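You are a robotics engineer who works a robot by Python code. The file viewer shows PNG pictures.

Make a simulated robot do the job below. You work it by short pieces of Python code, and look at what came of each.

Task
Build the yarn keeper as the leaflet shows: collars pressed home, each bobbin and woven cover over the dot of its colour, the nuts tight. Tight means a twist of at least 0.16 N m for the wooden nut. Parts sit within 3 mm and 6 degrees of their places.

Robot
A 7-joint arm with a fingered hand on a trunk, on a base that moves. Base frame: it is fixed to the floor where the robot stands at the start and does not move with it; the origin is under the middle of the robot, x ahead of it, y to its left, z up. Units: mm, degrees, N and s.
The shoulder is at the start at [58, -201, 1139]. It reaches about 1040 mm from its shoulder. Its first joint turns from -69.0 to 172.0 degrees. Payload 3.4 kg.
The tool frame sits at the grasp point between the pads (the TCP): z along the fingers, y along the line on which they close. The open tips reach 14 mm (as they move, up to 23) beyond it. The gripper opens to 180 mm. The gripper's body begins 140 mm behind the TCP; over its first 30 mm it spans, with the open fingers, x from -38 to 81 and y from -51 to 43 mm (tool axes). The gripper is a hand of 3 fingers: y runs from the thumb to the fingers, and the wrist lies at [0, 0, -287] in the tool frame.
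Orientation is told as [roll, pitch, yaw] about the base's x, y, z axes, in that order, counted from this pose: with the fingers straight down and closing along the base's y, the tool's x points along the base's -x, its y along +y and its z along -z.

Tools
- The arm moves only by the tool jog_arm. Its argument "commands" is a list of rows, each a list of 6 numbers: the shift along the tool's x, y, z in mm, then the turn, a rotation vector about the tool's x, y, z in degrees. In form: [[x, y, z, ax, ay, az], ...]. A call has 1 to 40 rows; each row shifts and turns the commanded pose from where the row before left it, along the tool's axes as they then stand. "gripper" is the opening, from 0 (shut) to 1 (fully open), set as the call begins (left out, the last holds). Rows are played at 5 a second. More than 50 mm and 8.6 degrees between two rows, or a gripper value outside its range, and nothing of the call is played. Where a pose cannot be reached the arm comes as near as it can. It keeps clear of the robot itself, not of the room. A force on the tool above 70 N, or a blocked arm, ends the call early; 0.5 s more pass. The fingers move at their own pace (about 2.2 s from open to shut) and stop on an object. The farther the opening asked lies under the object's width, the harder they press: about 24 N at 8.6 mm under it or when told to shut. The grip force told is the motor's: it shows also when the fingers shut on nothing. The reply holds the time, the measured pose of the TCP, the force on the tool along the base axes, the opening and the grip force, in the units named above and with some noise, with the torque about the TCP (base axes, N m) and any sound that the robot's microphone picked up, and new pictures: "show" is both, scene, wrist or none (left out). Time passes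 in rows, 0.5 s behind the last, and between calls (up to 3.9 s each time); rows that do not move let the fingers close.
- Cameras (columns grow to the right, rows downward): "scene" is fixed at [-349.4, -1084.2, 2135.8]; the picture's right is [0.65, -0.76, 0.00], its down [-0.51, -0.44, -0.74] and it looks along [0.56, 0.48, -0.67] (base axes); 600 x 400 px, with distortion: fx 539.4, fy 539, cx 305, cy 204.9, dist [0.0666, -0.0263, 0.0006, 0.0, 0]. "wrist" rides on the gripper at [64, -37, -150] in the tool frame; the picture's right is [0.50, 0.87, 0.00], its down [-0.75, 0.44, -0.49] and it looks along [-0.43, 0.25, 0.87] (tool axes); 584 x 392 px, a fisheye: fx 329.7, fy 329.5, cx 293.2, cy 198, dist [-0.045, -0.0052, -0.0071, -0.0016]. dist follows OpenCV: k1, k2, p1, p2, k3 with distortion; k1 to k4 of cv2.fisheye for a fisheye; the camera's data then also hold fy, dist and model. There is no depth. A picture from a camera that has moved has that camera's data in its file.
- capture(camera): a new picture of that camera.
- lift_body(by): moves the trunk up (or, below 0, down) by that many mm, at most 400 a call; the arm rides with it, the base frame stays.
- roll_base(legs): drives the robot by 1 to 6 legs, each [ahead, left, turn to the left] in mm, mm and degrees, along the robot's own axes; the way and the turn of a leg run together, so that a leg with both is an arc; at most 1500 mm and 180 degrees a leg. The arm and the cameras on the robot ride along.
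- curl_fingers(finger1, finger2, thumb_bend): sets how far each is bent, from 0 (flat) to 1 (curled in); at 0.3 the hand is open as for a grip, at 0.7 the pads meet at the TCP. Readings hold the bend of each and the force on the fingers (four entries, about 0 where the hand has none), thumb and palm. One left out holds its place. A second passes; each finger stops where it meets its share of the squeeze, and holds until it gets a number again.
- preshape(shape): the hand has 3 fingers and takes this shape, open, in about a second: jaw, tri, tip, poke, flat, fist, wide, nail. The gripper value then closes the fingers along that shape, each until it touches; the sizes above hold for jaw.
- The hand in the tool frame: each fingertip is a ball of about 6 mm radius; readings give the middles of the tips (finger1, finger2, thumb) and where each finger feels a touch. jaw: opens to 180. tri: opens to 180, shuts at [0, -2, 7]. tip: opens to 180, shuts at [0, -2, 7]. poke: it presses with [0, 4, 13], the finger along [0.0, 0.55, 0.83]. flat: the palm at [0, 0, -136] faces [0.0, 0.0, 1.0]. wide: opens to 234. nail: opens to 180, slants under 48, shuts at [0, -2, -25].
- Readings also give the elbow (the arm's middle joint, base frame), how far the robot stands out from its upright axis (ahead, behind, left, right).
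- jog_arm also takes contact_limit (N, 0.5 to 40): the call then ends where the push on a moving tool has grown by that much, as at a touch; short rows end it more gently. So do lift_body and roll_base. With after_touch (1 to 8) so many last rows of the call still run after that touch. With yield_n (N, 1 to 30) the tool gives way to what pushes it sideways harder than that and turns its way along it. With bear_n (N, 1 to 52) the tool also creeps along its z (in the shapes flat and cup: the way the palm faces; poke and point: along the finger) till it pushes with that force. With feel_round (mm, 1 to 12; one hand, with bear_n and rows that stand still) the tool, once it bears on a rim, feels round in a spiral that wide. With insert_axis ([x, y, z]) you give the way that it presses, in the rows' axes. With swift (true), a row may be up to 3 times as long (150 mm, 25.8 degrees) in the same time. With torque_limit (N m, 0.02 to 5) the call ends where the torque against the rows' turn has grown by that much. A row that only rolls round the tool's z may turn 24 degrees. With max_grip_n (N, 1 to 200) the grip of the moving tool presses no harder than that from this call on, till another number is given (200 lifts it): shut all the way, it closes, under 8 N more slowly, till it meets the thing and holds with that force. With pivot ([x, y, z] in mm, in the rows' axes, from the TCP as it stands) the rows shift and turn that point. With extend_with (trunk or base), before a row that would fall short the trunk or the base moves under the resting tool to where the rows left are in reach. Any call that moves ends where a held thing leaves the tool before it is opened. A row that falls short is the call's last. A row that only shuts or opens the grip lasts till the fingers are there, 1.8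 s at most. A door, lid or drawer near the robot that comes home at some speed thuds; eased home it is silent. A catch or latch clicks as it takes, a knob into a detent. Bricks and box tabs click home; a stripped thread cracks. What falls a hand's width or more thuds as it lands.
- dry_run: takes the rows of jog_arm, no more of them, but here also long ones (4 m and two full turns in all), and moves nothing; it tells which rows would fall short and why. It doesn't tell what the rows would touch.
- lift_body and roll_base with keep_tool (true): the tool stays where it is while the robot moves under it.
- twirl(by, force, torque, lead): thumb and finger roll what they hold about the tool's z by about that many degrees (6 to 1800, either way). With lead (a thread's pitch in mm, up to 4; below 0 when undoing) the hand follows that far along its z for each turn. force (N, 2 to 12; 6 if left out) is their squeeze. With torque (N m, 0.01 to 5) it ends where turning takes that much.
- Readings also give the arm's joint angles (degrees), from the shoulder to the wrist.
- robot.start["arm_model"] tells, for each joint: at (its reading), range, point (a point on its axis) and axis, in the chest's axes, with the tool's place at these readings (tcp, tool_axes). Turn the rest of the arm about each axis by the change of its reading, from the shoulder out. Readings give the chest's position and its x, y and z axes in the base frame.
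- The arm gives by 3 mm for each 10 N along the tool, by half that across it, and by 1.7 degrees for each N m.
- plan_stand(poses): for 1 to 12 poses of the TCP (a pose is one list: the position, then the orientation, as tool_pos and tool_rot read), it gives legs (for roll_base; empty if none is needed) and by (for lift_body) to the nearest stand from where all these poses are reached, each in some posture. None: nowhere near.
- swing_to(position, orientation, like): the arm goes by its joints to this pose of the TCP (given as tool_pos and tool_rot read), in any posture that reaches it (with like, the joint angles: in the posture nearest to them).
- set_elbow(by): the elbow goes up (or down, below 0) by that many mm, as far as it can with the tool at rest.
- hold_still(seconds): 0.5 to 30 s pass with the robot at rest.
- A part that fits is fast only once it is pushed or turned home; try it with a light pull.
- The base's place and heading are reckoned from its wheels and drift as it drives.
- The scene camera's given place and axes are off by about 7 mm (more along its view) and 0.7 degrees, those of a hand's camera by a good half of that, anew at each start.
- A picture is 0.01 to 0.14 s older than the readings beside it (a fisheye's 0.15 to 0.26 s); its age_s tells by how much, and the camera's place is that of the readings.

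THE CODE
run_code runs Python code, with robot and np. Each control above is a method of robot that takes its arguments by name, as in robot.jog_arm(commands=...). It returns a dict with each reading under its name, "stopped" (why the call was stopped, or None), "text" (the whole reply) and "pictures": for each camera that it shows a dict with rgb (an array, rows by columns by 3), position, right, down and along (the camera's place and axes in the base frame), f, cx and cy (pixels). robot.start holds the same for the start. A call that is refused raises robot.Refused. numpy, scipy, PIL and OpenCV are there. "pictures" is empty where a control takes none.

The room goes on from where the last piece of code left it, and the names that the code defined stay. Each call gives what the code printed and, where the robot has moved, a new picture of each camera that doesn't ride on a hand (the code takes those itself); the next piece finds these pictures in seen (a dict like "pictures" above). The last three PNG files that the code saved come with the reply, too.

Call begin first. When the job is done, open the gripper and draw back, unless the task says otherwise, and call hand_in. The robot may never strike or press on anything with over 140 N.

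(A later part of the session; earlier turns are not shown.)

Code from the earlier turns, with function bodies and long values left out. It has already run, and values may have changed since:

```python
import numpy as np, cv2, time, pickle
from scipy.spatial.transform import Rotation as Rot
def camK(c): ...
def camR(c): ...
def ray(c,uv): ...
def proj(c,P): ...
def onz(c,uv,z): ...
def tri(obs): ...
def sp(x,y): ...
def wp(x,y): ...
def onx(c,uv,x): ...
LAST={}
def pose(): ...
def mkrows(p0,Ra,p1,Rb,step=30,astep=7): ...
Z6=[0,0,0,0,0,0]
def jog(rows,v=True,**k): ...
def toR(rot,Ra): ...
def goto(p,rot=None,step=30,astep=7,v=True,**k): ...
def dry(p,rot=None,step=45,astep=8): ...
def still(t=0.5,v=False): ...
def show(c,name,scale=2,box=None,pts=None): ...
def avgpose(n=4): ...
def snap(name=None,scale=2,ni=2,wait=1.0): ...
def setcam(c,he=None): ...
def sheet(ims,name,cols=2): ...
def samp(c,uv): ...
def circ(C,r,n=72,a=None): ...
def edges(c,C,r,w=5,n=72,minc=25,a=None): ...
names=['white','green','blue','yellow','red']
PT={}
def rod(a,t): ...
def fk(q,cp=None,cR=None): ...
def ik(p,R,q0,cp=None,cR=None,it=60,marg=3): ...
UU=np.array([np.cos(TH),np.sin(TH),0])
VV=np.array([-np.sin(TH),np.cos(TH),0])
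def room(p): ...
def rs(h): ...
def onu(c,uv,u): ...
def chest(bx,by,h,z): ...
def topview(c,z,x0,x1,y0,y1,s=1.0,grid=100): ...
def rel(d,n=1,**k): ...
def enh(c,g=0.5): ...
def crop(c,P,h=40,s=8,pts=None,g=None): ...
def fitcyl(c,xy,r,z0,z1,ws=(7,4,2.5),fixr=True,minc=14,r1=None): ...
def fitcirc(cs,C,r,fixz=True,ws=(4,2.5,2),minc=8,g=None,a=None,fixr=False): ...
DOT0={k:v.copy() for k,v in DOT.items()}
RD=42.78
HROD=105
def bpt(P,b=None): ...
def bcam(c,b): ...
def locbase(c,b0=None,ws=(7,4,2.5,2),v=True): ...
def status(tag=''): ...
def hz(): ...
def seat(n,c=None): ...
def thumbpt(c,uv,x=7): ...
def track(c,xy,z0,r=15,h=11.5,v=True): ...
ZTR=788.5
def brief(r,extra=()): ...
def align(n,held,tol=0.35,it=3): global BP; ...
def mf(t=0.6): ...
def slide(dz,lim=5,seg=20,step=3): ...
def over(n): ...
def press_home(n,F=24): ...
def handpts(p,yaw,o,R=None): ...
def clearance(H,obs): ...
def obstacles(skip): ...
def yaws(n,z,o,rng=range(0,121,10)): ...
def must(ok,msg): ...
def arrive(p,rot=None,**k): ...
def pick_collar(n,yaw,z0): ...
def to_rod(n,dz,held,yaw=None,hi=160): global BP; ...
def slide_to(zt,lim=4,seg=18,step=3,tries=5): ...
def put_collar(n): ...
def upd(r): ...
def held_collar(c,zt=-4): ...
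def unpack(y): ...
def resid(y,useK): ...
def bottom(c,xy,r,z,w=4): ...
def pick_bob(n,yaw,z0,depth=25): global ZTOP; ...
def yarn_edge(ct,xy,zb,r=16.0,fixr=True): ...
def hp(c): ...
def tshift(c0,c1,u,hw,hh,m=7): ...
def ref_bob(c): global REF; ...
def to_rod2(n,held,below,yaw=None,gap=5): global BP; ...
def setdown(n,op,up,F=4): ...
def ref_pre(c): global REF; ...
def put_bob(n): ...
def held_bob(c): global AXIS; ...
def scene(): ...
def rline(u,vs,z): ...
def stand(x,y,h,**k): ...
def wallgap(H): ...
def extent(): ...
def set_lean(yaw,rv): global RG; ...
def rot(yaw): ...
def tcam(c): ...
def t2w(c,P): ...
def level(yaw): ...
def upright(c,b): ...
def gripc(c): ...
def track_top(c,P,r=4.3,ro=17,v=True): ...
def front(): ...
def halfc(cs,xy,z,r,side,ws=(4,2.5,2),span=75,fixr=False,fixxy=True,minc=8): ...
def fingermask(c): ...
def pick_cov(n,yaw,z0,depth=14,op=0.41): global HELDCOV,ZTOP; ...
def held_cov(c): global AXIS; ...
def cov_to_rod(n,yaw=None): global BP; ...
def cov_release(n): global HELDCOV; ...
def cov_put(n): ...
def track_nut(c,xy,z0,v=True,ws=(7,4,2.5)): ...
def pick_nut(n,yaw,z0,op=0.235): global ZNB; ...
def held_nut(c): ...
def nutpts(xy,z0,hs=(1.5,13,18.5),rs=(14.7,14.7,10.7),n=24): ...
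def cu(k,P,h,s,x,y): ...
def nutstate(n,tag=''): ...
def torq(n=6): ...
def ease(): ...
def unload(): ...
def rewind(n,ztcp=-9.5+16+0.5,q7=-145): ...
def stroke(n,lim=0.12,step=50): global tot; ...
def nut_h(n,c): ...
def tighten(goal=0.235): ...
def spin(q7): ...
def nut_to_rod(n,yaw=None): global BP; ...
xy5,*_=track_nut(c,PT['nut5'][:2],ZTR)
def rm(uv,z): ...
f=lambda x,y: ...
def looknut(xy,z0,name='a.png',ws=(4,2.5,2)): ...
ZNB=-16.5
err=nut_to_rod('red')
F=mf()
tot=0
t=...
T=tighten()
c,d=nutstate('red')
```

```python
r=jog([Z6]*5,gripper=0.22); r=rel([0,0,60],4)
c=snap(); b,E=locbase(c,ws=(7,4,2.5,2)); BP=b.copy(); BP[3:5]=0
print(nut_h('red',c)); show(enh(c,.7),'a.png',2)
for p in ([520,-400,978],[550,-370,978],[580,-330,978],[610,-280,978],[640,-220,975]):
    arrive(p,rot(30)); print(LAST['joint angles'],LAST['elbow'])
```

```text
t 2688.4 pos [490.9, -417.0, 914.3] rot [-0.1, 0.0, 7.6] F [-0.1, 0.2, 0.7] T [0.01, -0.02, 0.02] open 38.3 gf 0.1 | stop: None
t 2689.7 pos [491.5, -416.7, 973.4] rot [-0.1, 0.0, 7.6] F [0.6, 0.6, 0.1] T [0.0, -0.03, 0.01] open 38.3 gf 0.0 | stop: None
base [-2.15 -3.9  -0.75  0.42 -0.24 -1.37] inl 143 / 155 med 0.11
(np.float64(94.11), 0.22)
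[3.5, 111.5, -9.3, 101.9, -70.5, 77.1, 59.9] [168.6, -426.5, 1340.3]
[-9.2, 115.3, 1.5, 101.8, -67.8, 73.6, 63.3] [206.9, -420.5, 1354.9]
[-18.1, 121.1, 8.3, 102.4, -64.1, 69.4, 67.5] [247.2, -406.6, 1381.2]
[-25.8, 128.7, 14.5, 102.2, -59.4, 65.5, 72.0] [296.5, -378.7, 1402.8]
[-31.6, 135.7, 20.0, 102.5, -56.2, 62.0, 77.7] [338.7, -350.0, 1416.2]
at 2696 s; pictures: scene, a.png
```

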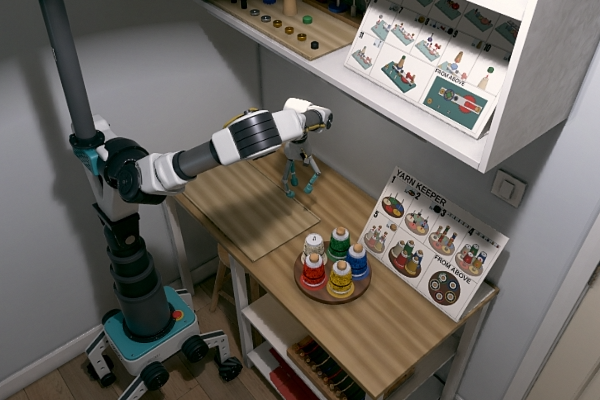

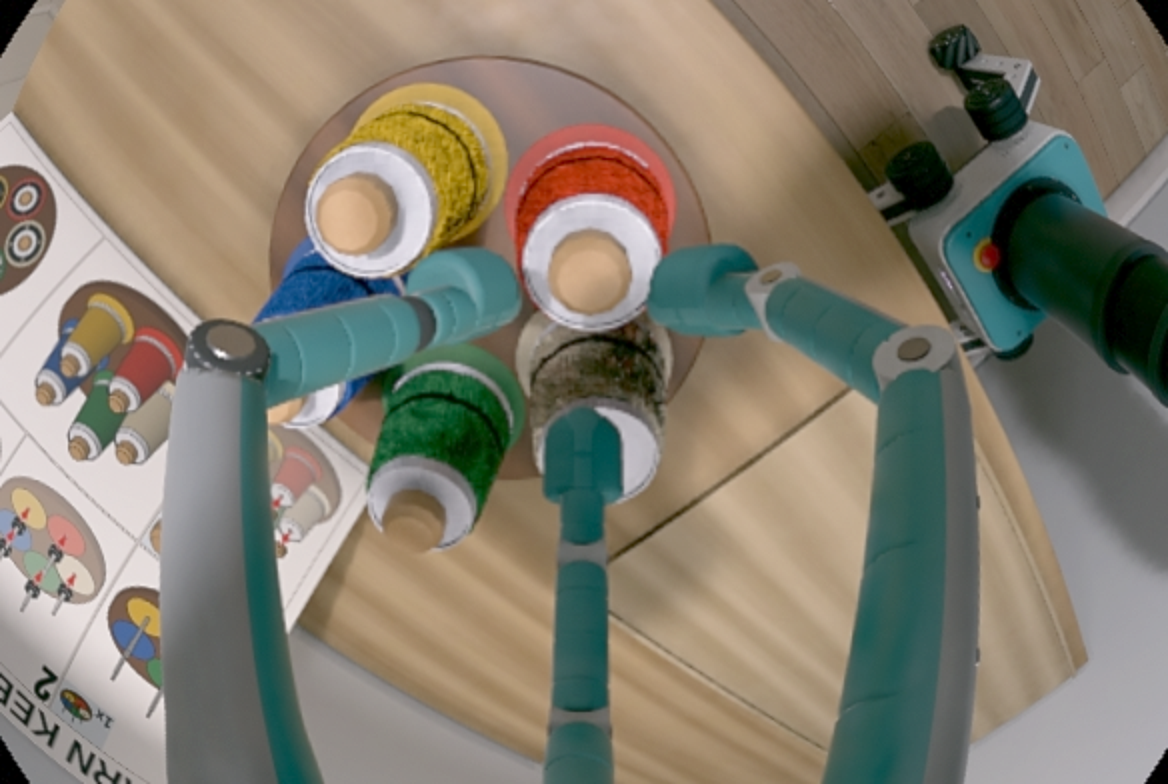

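```python
AM=robot.start['arm_model']
def fk(q,pts=False):
    R=np.eye(3); t=np.zeros(3); P=[]
    for i in range(7):
        a=np.array(AM['axis'][i]); p=np.array(AM['point'][i]); Ri=Rot.from_rotvec(a/np.linalg.norm(a)*np.radians(q[i]-AM['at'][i])).as_matrix()
        P.append(R@p+t); t=R@(p-Ri@p)+t; R=R@Ri
    C=np.array(LAST['chest axes']).T; c0=np.array(LAST['chest position'])
    tcp=C@(R@np.array(AM['tcp'])+t)+c0; Rt=C@R@np.array(AM['tool_axes']).T
    return (tcp,Rt,[C@p+c0 for p in P]) if pts else (tcp,Rt)
q=np.array(LAST['joint angles']); print(fk(q,True),pose())
from scipy.optimize import least_squares
def ik(p,R,q0,w=0.02):
    lo=np.array([r[0] for r in AM['range']]); hi=np.array([r[1] for r in AM['range']]); q0=np.array(q0,float)
    def f(q):
        t,Rt=fk(q); return np.r_[t-p,Rot.from_matrix(Rt@R.T).as_rotvec()*300,w*(q-q0)]
    s=least_squares(f,np.clip(q0,lo+.1,hi-.1),bounds=(lo,hi)); return s.x,np.linalg.norm(s.fun[:6])
for p in ([640,-220,975],[600,-250,1010],[560,-300,1020]):
    qa,e=ik(np.array(p,float),rot(30),q); qb,e2=ik(np.array(p,float),rot(30),[85,65,-70,100,-95,100,70])
    print(p,np.round(qa),np.round(qb),round(e,1),round(e2,1))
    for s in np.linspace(0,1,7):
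        t,Rt,P=fk(qa+(qb-qa)*s,True); print('   tcp',np.round(room(t)),'wrist',np.round(room(t-Rt[:,2]*287)),'elbow',np.round(room(P[3])))
```

```text
(array([ 637.26, -216.34,  978.05]), array([[-0.87, -0.5 ,  0.  ],
       [-0.5 ,  0.87, -0.  ],
       [-0.  , -0.01, -1.  ]]), [array([ 204.68,    9.02, 1201.62]), array([ 193.51,  -65.14, 1201.74]), array([ 228.77, -151.84, 1269.24]), array([ 341.04, -350.7 , 1415.63]), array([ 452.92, -343.11, 1378.43]), array([ 636.22, -215.34, 1265.24]), array([ 636.33, -215.54, 1210.29])]) (array([ 639. , -221.7,  976. ]), array([[-0.87, -0.5 ,  0.  ],
       [-0.5 ,  0.87,  0.  ],
       [-0.01,  0.  , -1.  ]]))
[640, -220, 975] [-32. 136.  20. 102. -56.  62.  77.] [ 85.  62. -70. 100. -92. 103.  89.] 0.0 0.0
   tcp [ 665. -123.  975.] wrist [ 665. -123. 1262.] elbow [ 391. -297. 1413.]
   tcp [ 634. -249. 1014.] wrist [ 617. -243. 1300.] elbow [ 292. -356. 1398.]
   tcp [ 591. -305. 1002.] wrist [ 571. -320. 1288.] elbow [ 225. -397. 1336.]
   tcp [ 575. -297.  964.] wrist [ 560. -342. 1247.] elbow [ 211. -418. 1254.]
   tcp [ 592. -245.  936.] wrist [ 588. -309. 1216.] elbow [ 250. -418. 1185.]
   tcp [ 627. -178.  939.] wrist [ 634. -229. 1221.] elbow [ 327. -398. 1157.]
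   tcp [ 665. -123.  975.] wrist [ 665. -123. 1262.] elbow [ 410. -360. 1183.]
[600, -250, 1010] [-22. 129.  16. 105. -58.  68.  75.] [ 88.  68. -68. 104. -88. 106.  87.] 0.0 0.0
   tcp [ 630. -159. 1010.] wrist [ 630. -159. 1297.] elbow [ 338. -328. 1414.]
   tcp [ 599. -246. 1031.] wrist [ 586. -249. 1318.] elbow [ 257. -371. 1385.]
   tcp [ 568. -283. 1019.] wrist [ 553. -305. 1305.] elbow [ 209. -402. 1325.]
   tcp [ 559. -275.  994.] wrist [ 547. -321. 1277.] elbow [ 204. -418. 1256.]
   tcp [ 572. -240.  976.] wrist [ 569. -297. 1257.] elbow [ 240. -420. 1200.]
   tcp [ 599. -195.  980.] wrist [ 604. -239. 1264.] elbow [ 302. -408. 1177.]
   tcp [ 630. -159. 1010.] wrist [ 630. -159. 1297.] elbow [ 371. -382. 1197.]
[560, -300, 1020] [-11. 122.   7. 107. -62.  73.  70.] [ 88.  77. -67. 105. -87. 107.  80.] 0.0 0.0
   tcp [ 598. -214. 1020.] wrist [ 598. -214. 1307.] elbow [ 284. -359. 1397.]
   tcp [ 570. -266. 1028.] wrist [ 563. -273. 1315.] elbow [ 227. -386. 1362.]
   tcp [ 549. -287. 1018.] wrist [ 540. -308. 1305.] elbow [ 197. -406. 1312.]
   tcp [ 544. -282. 1003.] wrist [ 537. -317. 1288.] elbow [ 195. -418. 1259.]
   tcp [ 554. -261.  993.] wrist [ 552. -302. 1277.] elbow [ 221. -421. 1217.]
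   tcp [ 574. -235.  998.] wrist [ 576. -266. 1283.] elbow [ 264. -417. 1196.]
   tcp [ 598. -214. 1020.] wrist [ 598. -214. 1307.] elbow [ 315. -405. 1203.]
at 2696 s; pictures: none, as the robot has not moved
```

```python
arrive([560,-300,1020],rot(30)); print(LAST['joint angles'])
r=upd(robot.swing_to(position=[560,-300,1020],orientation=[0,0,30],like=[88,77,-67,105,-87,107,80])); print(r['text'])
```

```text
[-11.8, 121.7, 9.3, 107.3, -62.8, 74.0, 71.9]
clock: 2702.2
tool_pos: [560.3, -299.1, 1019.3]
tool_rot: [0.3, -0.1, 30.0]
ft_force: [0.4, 0.2, -0.3]
wrist_torque: [0.0, 0.02, 0.01]
opening: 39.2
finger_force: 0.1
shape: jaw
bend: [0.61, 0.61, 0.61]
finger forces: [0.1, 0.0, 0.1, 0.0, 0.1, 0.1]
fingertips: [[21.8, 13.8, 6.9], [-22.6, 12.8, 8.0], [-0.5, -27.3, 7.4]]
joint angles: [85.7, 76.3, -64.0, 105.7, -86.9, 108.1, 80.9]
elbow: [252.8, -446.6, 1200.5]
trunk travel left (down, up): [-310.0, 232.0]
robot x, y, heading: [183.5, 140.1, -8.6]
stands out: [524.0, 285.0, 264.0, 649.0]
chest position: [203.6, 127.9, 1202.4]
chest axes: [[0.9869, -0.147, -0.0664], [0.1477, 0.989, 0.0057], [0.0649, -0.0154, 0.9978]]
at 2702 s; pictures: scene
```

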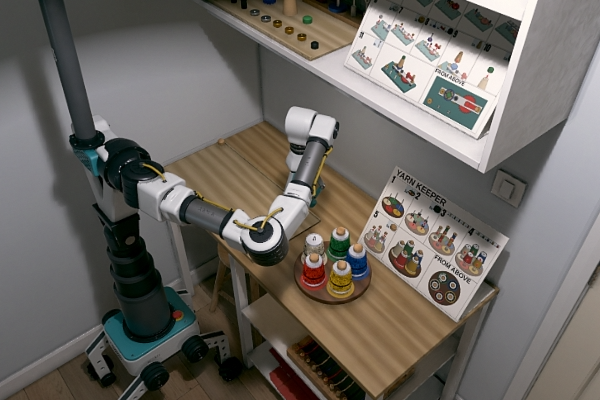

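```python
RG=np.eye(3)
arrive([620,-200,975],rot(60)); arrive([690,100,940],rot(111.5)); print(LAST['joint angles'],LAST['elbow'])
set_lean(111.5,UU*8)
arrive([770,270,900],rot(111.5)); print(LAST['joint angles'],LAST['elbow'],LAST['stands out'])
r=dry(np.r_[xy5,880],rot(111.5)); r=dry(np.r_[xy5,ZTR+17],rot(111.5))
qq,e=ik(np.r_[xy5,ZTR+17],rot(111.5),LAST['joint angles']); print(np.round(qq),e)
c=snap(); res=track_nut(c,xy5,ZTR,ws=(4,2.5,2)); xy5=res[0]
show(enh(c,.7),'a.png',2,None,proj(c,[np.r_[xy5,ZTR+20]]))
```

```text
[87.6, 19.6, -77.6, 89.7, -95.9, 100.0, 38.9] [544.4, -219.9, 1168.0]
[85.1, -3.2, -78.5, 59.5, -99.7, 89.2, 31.4] [575.7, -68.2, 1153.9] [669.0, 286.0, 264.0, 266.0]
every row is in reach
fingertips at the last pose, as now bent (base frame): [[793.0, 317.0, 870.0], [778.0, 359.0, 874.0], [824.0, 353.0, 874.0]]
every row is in reach
fingertips at the last pose, as now bent (base frame): [[794.0, 318.0, 795.0], [778.0, 360.0, 800.0], [824.0, 353.0, 800.0]]
[  79.  -17.  -81.   35. -103.   80.   21.] 0.009696104719276125
nut [795.74 345.01] err 0.42 n 53 off [26.3  74.72]
at 2710 s; pictures: scene, a.png
```

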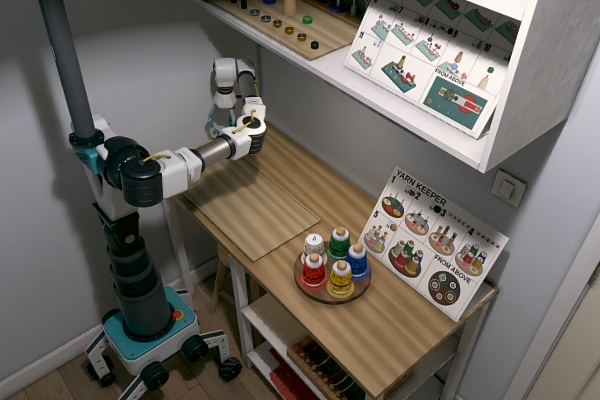

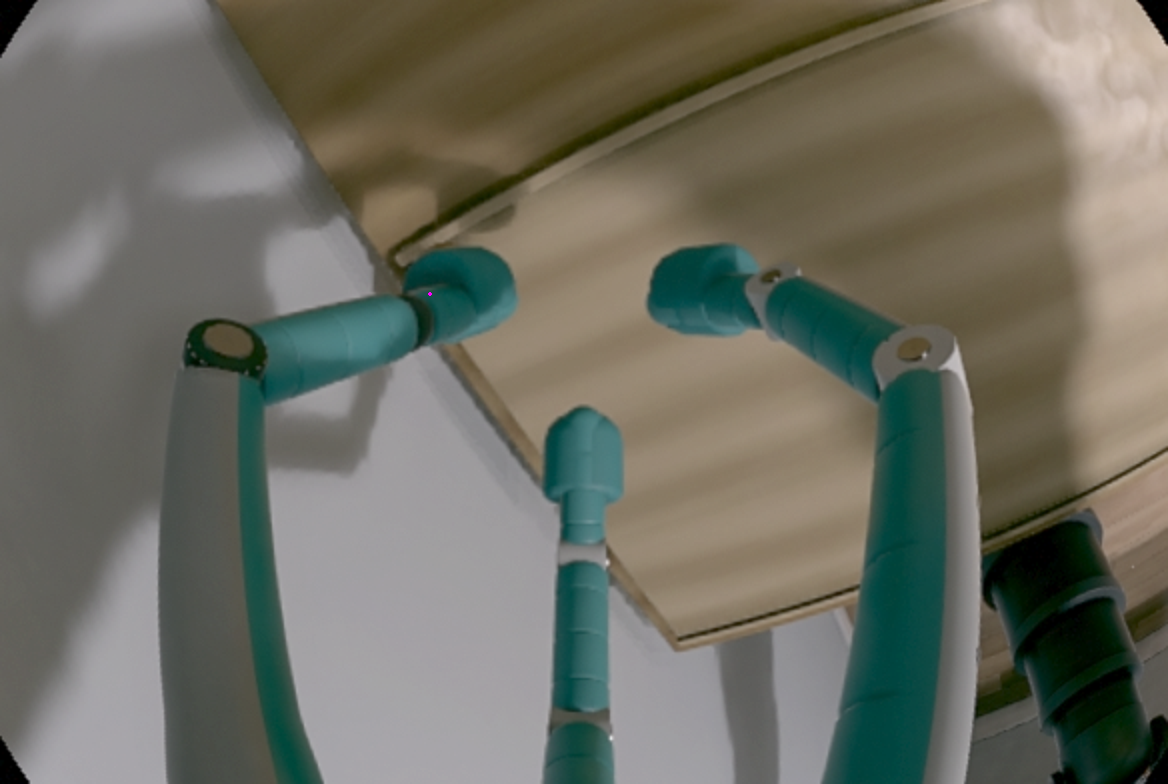

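```python
xy5=np.array([797.8,341.2])
arrive([790,305,870],rot(111.5))
r=rel(np.r_[xy5-VV[:2]*6,848]-pose()[0],10,contact_limit=2.5); must(not r['stopped'],'touch')
print(LAST['joint angles'],LAST['stands out'],LAST['tool_rot'])
c,xy=looknut(xy5,ZTR); print(xy,t2w(c,[0,0,0])); show(enh(c,.7),'b.png',2)
```

```text
t 2714.0 pos [795.8, 337.0, 847.6] rot [-4.1, -7.1, 111.7] F [0.1, 0.8, 0.8] T [-0.01, 0.01, -0.01] open 39.2 gf 0.0 | stop: None
[82.6, -16.2, -80.2, 38.8, -102.0, 82.9, 23.9] [682.0, 286.0, 321.0, 274.0] [-4.1, -7.1, 111.7]
nut [795.85 341.19] err 0.26 n 55 off [-1.09  3.74]
[795.85 341.19] [796.61 336.32 847.91]
at 2715 s; pictures: scene, a.png, b.png
```

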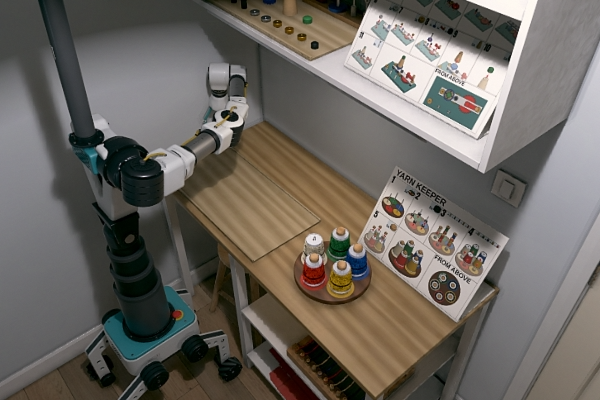

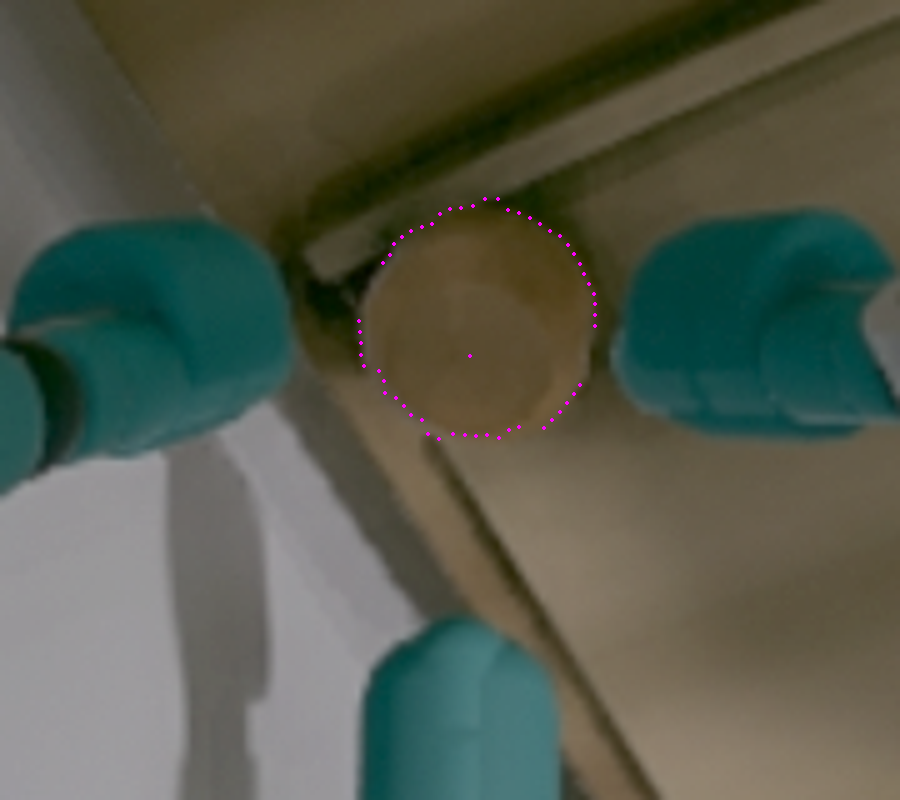

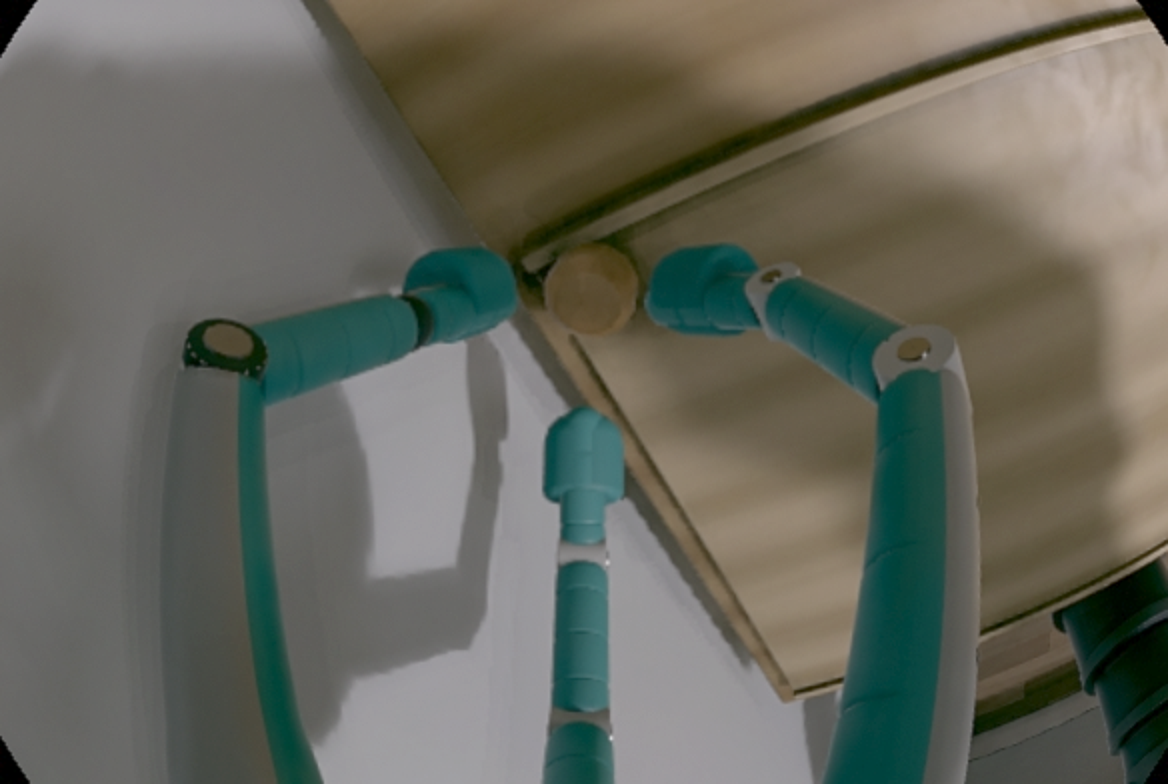

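```python
xy5=xy
def offs(c,xy): 
    d=np.r_[xy,0]-t2w(c,[0,0,0])-VV*1.0; d[2]=0; return d
r=rel(offs(c,xy5)+[0,0,ZTR+40-pose()[0][2]],10,contact_limit=2.5); must(not r['stopped'],'touch')
c,xy5=looknut(xy5,ZTR); d=offs(c,xy5); print(d); must(np.linalg.norm(d)<4,'off'); r=rel(d,2,v=False)
r=rel([0,0,-15],10,contact_limit=2.5); must(not r['stopped'],'touch')
c,xy5=looknut(xy5,ZTR); d=offs(c,xy5); print(d); must(np.linalg.norm(d)<4,'off'); r=rel(d,2,v=False)
r=rel([0,0,-12],12,contact_limit=2.0); print(LAST.get('touch'),LAST['joint angles'])
c,xy5=looknut(xy5,ZTR,'b.png'); print(offs(c,xy5),t2w(c,[0,0,0]))
```

```text
t 2717.5 pos [795.6, 341.8, 828.8] rot [-4.2, -7.1, 111.7] F [-1.1, -0.3, 0.9] T [0.0, 0.02, 0.03] open 39.2 gf 0.1 | stop: None
nut [796.42 340.37] err 0.23 n 56 off [ 0.02 -1.09]
[ 0.22 -0.94  0.  ]
t 2721.7 pos [795.1, 340.4, 814.7] rot [-4.2, -7.1, 111.6] F [0.0, -0.2, -0.1] T [0.03, -0.01, 0.0] open 39.2 gf 0.0 | stop: None
nut [795.54 340.24] err 0.27 n 56 off [-0.26  0.3 ]
[-0.07  0.46  0.  ]
t 2726.4 pos [794.5, 340.2, 805.7] rot [-4.1, -7.0, 111.7] F [-0.9, 0.2, 1.7] T [-0.06, 0.04, -0.01] open 38.2 gf 0.0 | stop: stopped in row 11: the force on the tool changed by as much as was asked; the commanded pose now lies on the row's line, as far along as the tool got
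[[23.0, 12.7, 15.3], None, None] [79.5, -17.7, -81.8, 35.5, -103.1, 79.6, 22.3]
nut [796.68 341.16] err 0.24 n 56 off [-0.01  0.14]
[0.18 0.29 0.  ] [796.35 339.89 805.57]
at 2727 s; pictures: scene, a.png, b.png
```

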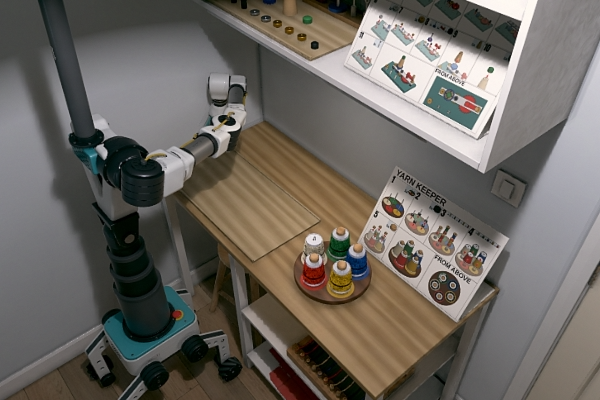

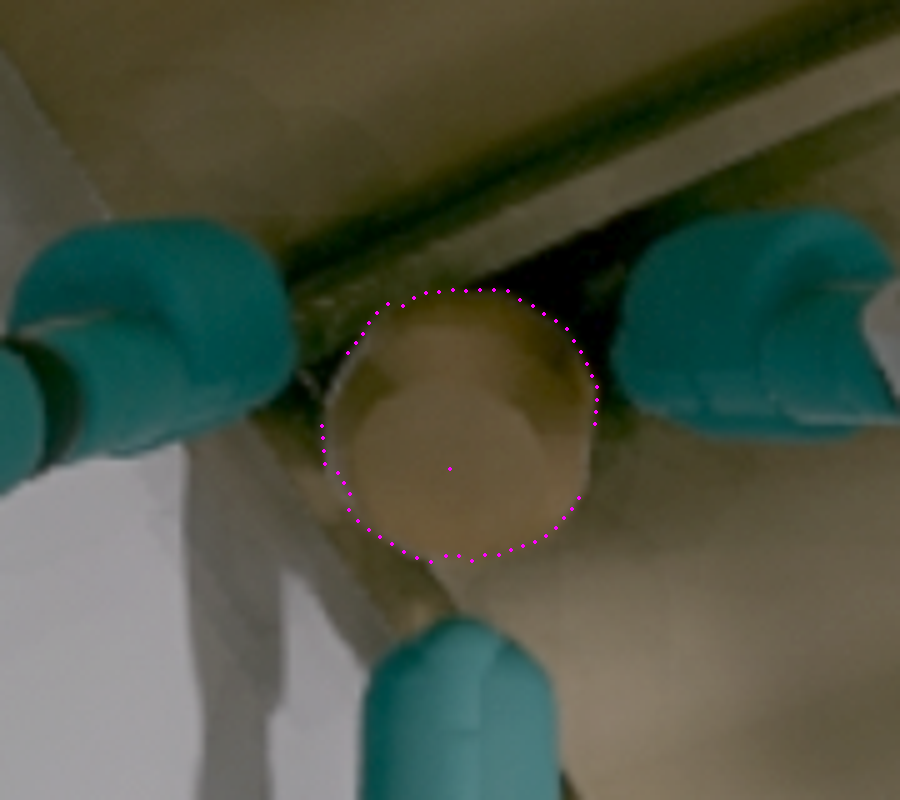

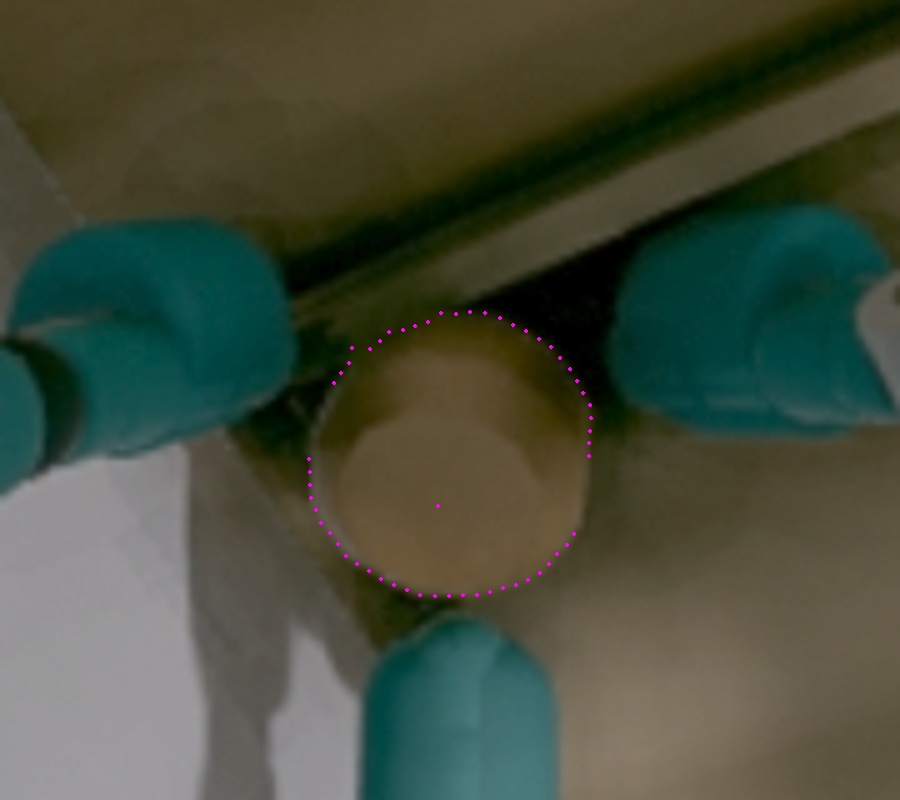

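```python
rel([0,0,1.7],1); print(mf())
jog([Z6]*8,gripper=0,max_grip_n=6,v=False); print(LAST['touch'],mf()); r=jog([Z6]*3,gripper=0,max_grip_n=12)
print(LAST['touch'],mf()); must(22<LAST['opening']<32,'grip')
r=rel([0,0,10],5,contact_limit=4); r=rel(np.array([0,0,15.])-VV*20-UU*10,4)
c=snap(); show(enh(c,.7),'b.png',5,(200,80,380,240)); print(LAST['opening'],LAST['touch'])
```

```text
t 2728.1 pos [795.3, 340.1, 807.6] rot [-4.2, -7.1, 111.7] F [0.6, -0.1, 0.8] T [-0.02, 0.01, 0.01] open 39.2 gf 0.1 | stop: None
[-0.1   0.1  -0.28]
[[12.6, 7.9, 7.5], [-11.3, 7.6, 5.7], [0.7, -12.9, 6.0]] [-0.1  -0.04  0.19]
t 2732.5 pos [795.3, 340.2, 807.7] rot [-4.2, -7.1, 111.7] F [0.2, 0.5, -0.8] T [0.01, -0.02, -0.03] open 24.5 gf 11.7 | stop: None
[[13.3, 9.1, 6.7], [-11.4, 7.6, 7.3], [0.9, -12.9, 5.7]] [0.53 0.16 0.17]
t 2734.6 pos [794.8, 340.5, 816.6] rot [-4.2, -7.1, 111.8] F [-0.1, -0.2, 0.4] T [0.04, -0.04, 0.02] open 24.5 gf 12.8 | stop: None
t 2736.0 pos [782.5, 322.3, 832.5] rot [-4.3, -7.1, 111.7] F [1.1, 0.9, -0.1] T [-0.03, 0.0, 0.03] open 24.5 gf 12.0 | stop: None
24.6 [[13.1, 8.9, 6.8], [-10.8, 8.1, 7.2], [0.6, -13.0, 6.3]]
at 2737 s; pictures: scene, b.png
```

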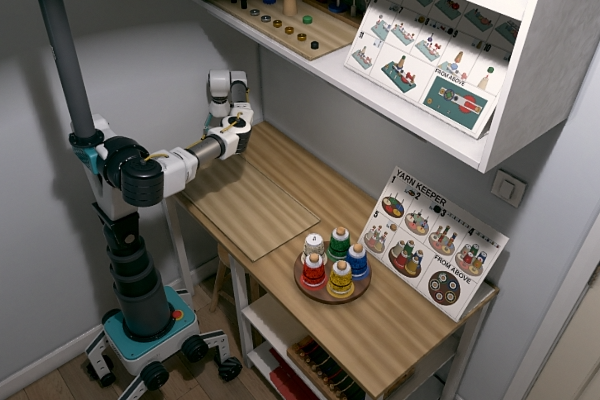

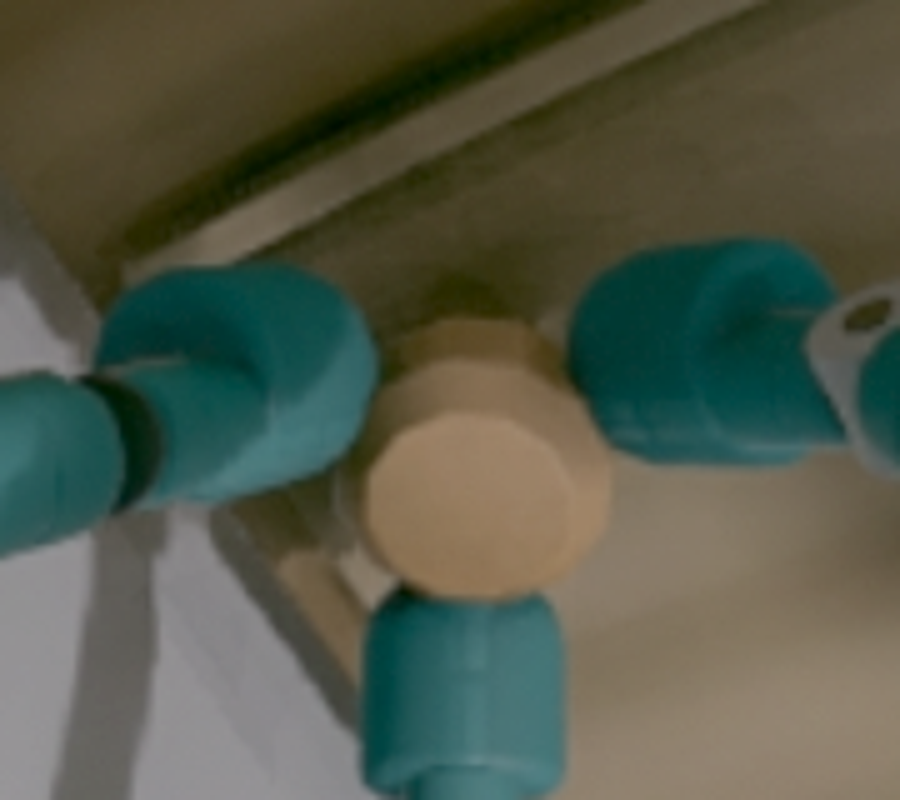

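```python
arrive([740,250,860],rot(111.5)); arrive([660,60,850],rot(111.5)); arrive([660,60,820],rot(111.5))
r=rel([0,0,-17],14,contact_limit=2.0); print(mf(),LAST['touch'])
c=snap(); show(enh(c,.7),'a.png',5,(200,80,380,240))
```

```text
t 2744.4 pos [660.1, 60.1, 806.2] rot [-3.8, -6.6, 111.7] F [0.4, 1.1, 0.6] T [0.01, 0.02, 0.01] open 25.0 gf 12.1 | stop: stopped in row 14: the force on the tool changed by as much as was asked; the commanded pose now lies on the row's line, as far along as the tool got
[0.01 0.27 0.98] [[12.8, 9.5, 5.8], [-12.3, 7.4, 7.1], [0.7, -12.4, 6.2]]
at 2746 s; pictures: scene, a.png
```

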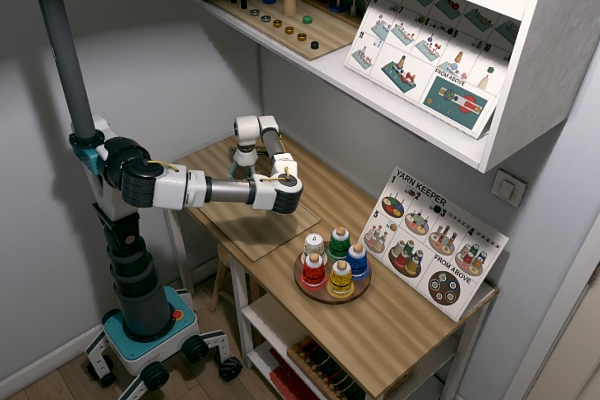

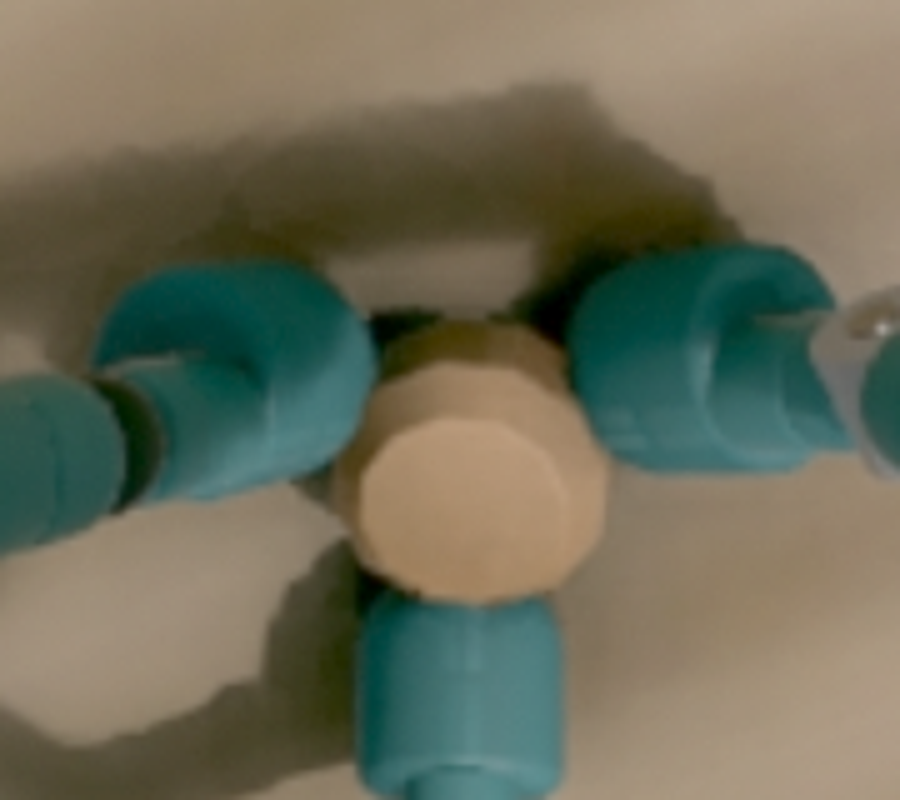

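```python
rel([0,0,0.5],1,v=False); jog([Z6]*5,gripper=0.215); rel([0,0,45],5)
RG=np.eye(3); arrive([660,60,880],rot(100))
c,xy5=looknut(np.array([659.5,62.5]),ZTR,'c.png',ws=(6,4,2.5)); PT['nut5']=np.r_[xy5,ZTR+15]
pick_nut('nut5',100,ZTR)
```

```text
t 2748.4 pos [659.9, 60.2, 806.4] rot [-3.8, -6.6, 111.7] F [0.0, 0.3, -0.6] T [-0.01, 0.01, 0.0] open 39.6 gf 0.1 | stop: None
t 2749.9 pos [659.3, 60.9, 850.3] rot [-3.8, -6.6, 111.7] F [0.0, 0.0, -0.9] T [-0.03, -0.02, 0.03] open 39.6 gf 0.1 | stop: None
nut [660.77  60.13] err 0.63 n 56 off [0.97 1.71]
  front (755, 430)
nut [658.37  59.97] err 0.14 n 56 off [-2.58 -0.87]
nut [659.52  59.  ] err 0.2 n 56 off [ 0.61 -0.06]
t 2764.0 pos [657.7, 58.8, 801.5] rot [0.0, -0.3, 100.1] F [0.1, 0.4, 0.6] T [0.01, 0.01, 0.02] open 44.0 gf 0.0 | stop: stopped in row 9: the force on the tool changed by as much as was asked; the commanded pose now lies on the row's line, as far along as the tool got
nut [659.49  59.31] err 0.19 n 56 off [0.2  0.27]
[[24.0, 13.2, 15.9], None, None]
t 2769.2 pos [657.9, 59.0, 805.6] rot [-0.1, -0.3, 100.1] F [-0.8, -0.8, -0.3] T [0.02, -0.02, -0.02] open 26.1 gf 8.9 | stop: None
[[9.3, 7.2, 7.4], [-13.3, 7.9, 7.2], [-0.7, -14.7, 5.7]]
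  held nut [ 3.3 -0.1] top [3.9  0.57] 0.17 0.2 55
at 2772 s; pictures: scene, c.png, a.png, b.png
```

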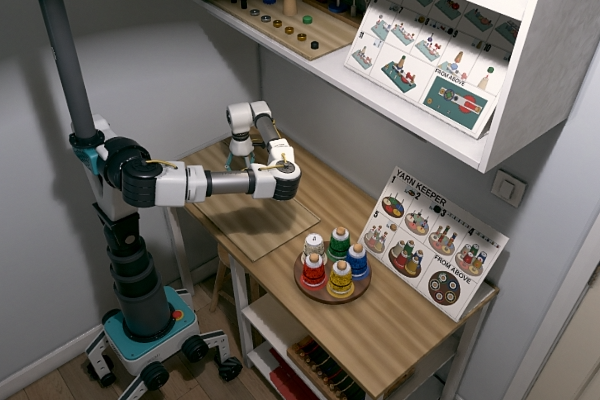

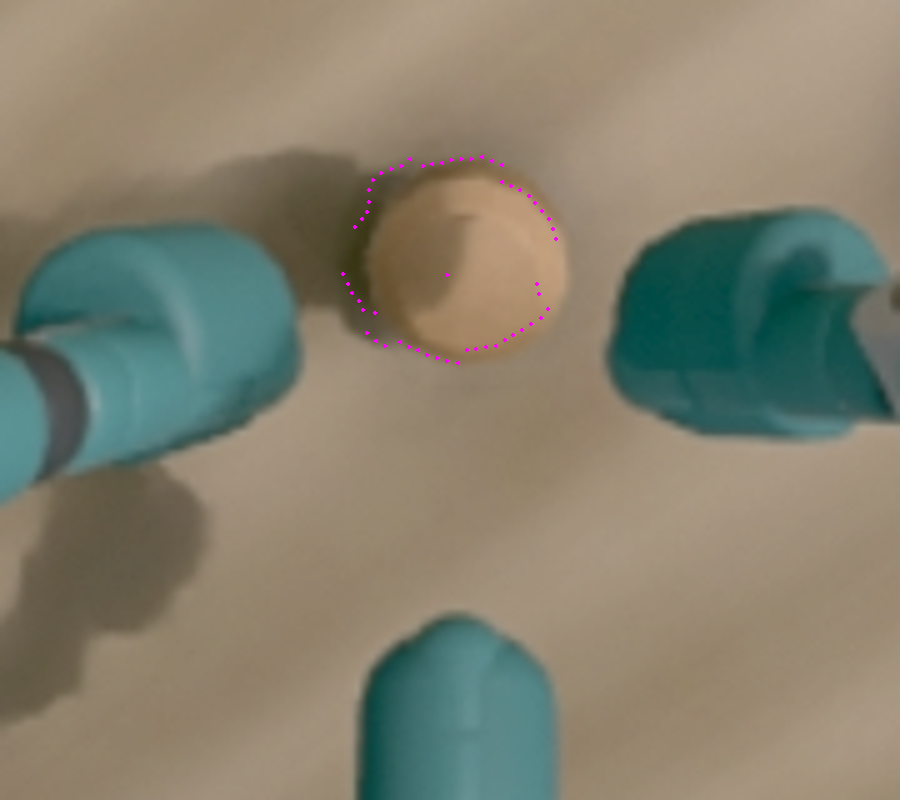

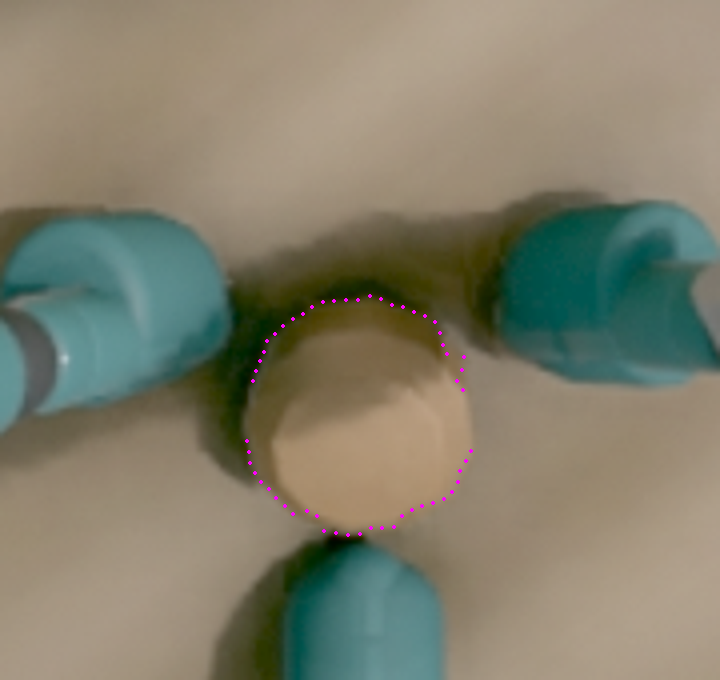

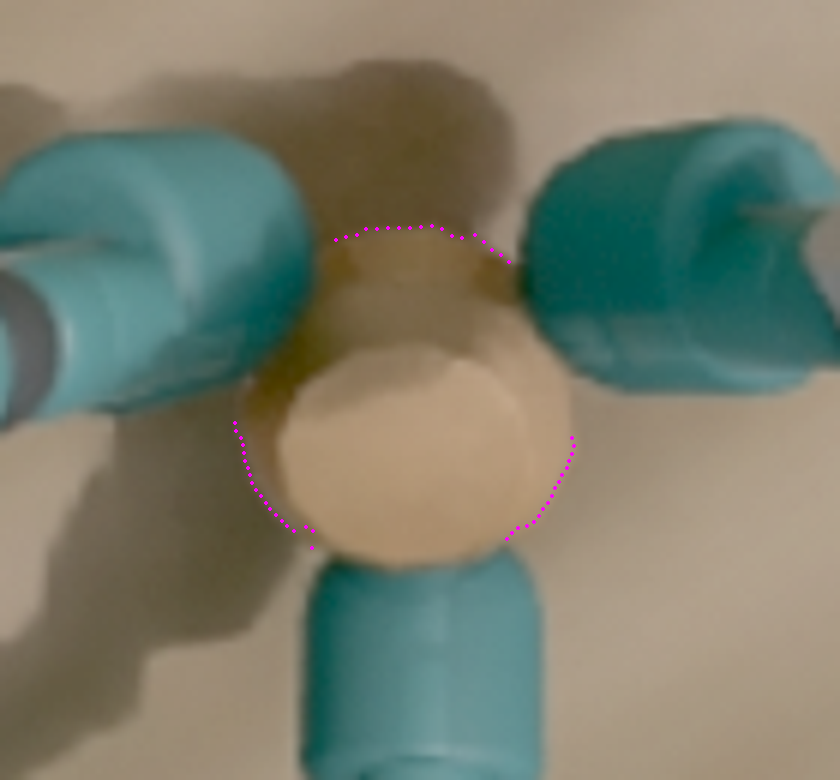

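```python
still(1.0); print(LAST['finger_force'],LAST['finger forces'],LAST['fingertips'],LAST['touch'],ZNB)
must(LAST['finger_force']>8,'weak grip')
rel([0,0,135],6); arrive([620,-230,970],rot(110))
err=nut_to_rod('white'); print(err, LAST['joint angles'],LAST['elbow'])
```

```text
9.8 [8.7, 10.0, 0.1, 0.1, 7.7, 0.1] [[12.5, 8.1, 7.7], [-16.7, 10.0, 6.0], [0.3, -17.9, 6.3]] [[9.8, 7.5, 6.9], [-14.1, 7.6, 6.9], [-1.1, -14.6, 6.6]] -16.5
t 2774.5 pos [658.9, 59.1, 971.1] rot [0.3, -0.2, 100.0] F [0.1, -0.3, 0.1] T [0.0, 0.0, 0.02] open 26.4 gf 9.8 | stop: None
-116.9 [79.6, 82.0, -66.9, 101.2, -90.4, 99.7, -143.0]
base [-1.78 -4.22  5.45 -4.27 -0.54 -1.39] inl 115 / 132 med 0.12
  held nut [ 3.26 -0.17] top [ 3.47 -0.28] 0.18 0.17 53
Traceback (most recent call last):
  File "code148", line 4, in <module>
    err=nut_to_rod('white'); print(err, LAST['joint angles'],LAST['elbow'])
  File "code112", line 11, in nut_to_rod
    d=bpt(DOT0[n]+[0,0,HROD],b)-t2w(c,h); must(np.linalg.norm(d[:2])<10,'far off')
                                          ~~~~^^^^^^^^^^^^^^^^^^^^^^^^^^^^^^^^^^^^
RuntimeError: far off
at 2784 s; pictures: scene, a.png
```

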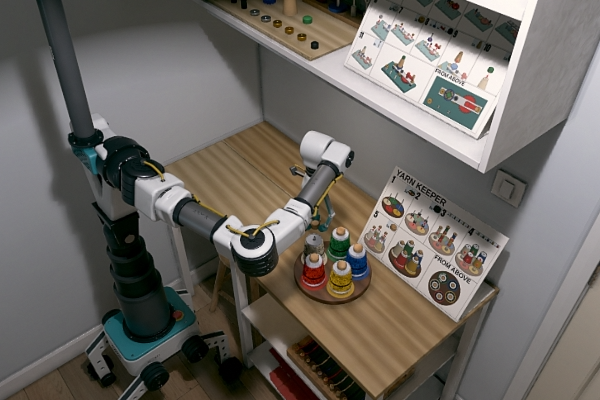

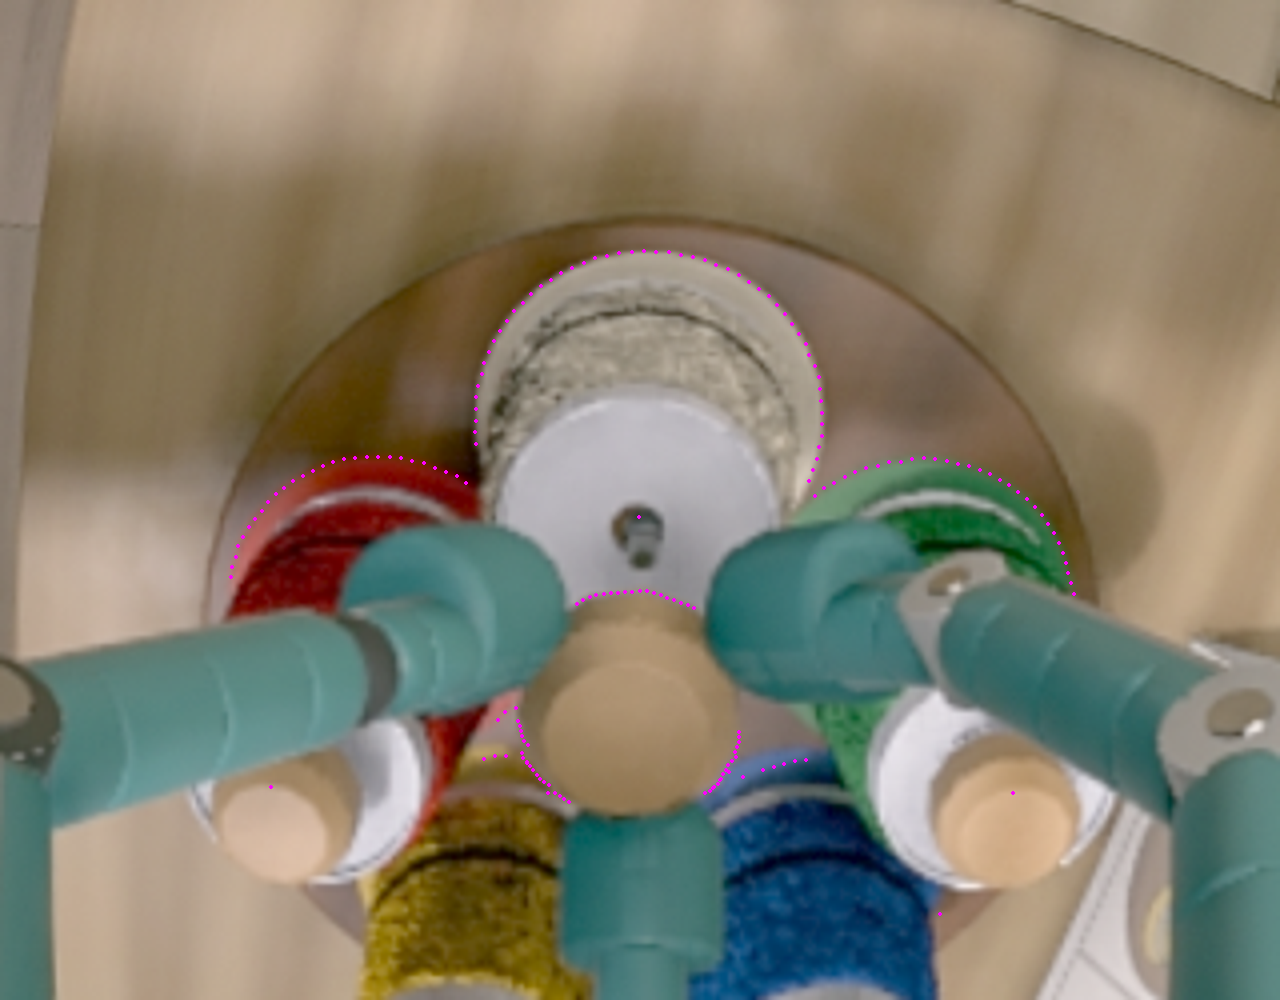

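```python
locbase6=locbase
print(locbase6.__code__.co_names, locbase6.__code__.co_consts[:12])
c=snap(); b6,E=locbase6(c)
W=np.array([onz(c,e,805.24) for e in E]); D=np.array([bpt(DOT0[m]) for m in names])
dist=np.linalg.norm(W[:,None,:2]-D[None,:,:2],axis=2); print(np.round(np.percentile(dist.min(1),[10,50,90]),2))
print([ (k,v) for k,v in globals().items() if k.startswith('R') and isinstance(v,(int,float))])
```

```text
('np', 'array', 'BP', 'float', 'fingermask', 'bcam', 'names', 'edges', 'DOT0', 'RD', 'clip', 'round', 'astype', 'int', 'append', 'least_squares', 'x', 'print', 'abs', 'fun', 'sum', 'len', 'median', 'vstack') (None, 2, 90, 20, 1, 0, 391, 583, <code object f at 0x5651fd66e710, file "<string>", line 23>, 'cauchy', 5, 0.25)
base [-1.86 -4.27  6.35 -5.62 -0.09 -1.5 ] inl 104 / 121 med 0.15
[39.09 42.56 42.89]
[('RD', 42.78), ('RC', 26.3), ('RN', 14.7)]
at 2785 s; pictures: scene
```

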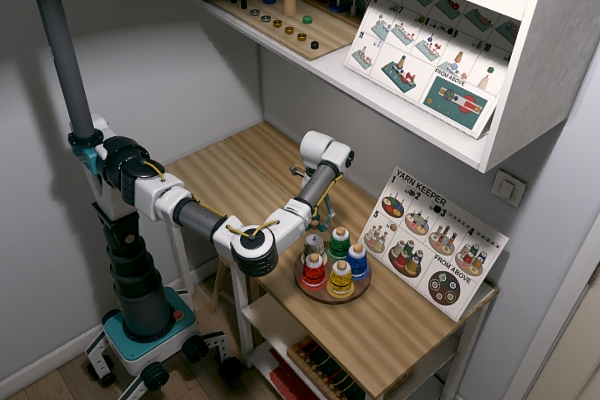

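```python
def locbase(c,b0=None,ws=(7,4,2.5,2),v=True):
    b6,E=locbase6(c,b0,ws=ws,v=False)
    def f(x):
        b=np.r_[x[:3],0,0,x[3]]; D=np.array([bpt(DOT0[m],b) for m in names])
        W=np.array([onz(c,e,D[0,2]) for e in E]) if False else P0+(D[0,2]-805.24)*dP
        return np.r_[np.linalg.norm(W[:,None,:2]-D[None,:,:2],axis=2).min(1)-RD, x[2]*0.3]
    P0=np.array([onz(c,e,805.24) for e in E]); dP=np.array([onz(c,e,806.24) for e in E])-P0
    s=least_squares(f,np.r_[BP[:2],0,BP[5]],loss='cauchy',f_scale=0.25); b=np.r_[s.x[:3],0,0,s.x[3]]
    if v: print('base',np.round(b,2),'(free',np.round(b6,2),') inl',(abs(s.fun)<0.5).sum(),'/',len(E),'med',round(np.median(abs(s.fun)),2))
    return b,E
b,E=locbase(c); h,Eh=held_nut(c)
show(enh(c,.6),'a.png',4,(130,0,450,250),np.vstack([E,Eh,proj(c,[bpt(DOT0[m]+[0,0,HROD],b) for m in names])]))
print(bpt(DOT0['white']+[0,0,HROD],b)-t2w(c,h))
```

```text
base [-1.84 -4.44  0.61  0.    0.   -1.47] (free [-1.86 -4.27  6.35 -5.62 -0.09 -1.5 ] ) inl 102 / 118 med 0.11
  held nut [ 3.24 -0.15] top [ 3.44 -0.22] 0.19 0.15 52
[  0.55   2.4  -41.74]
at 2785 s; pictures: a.png
```

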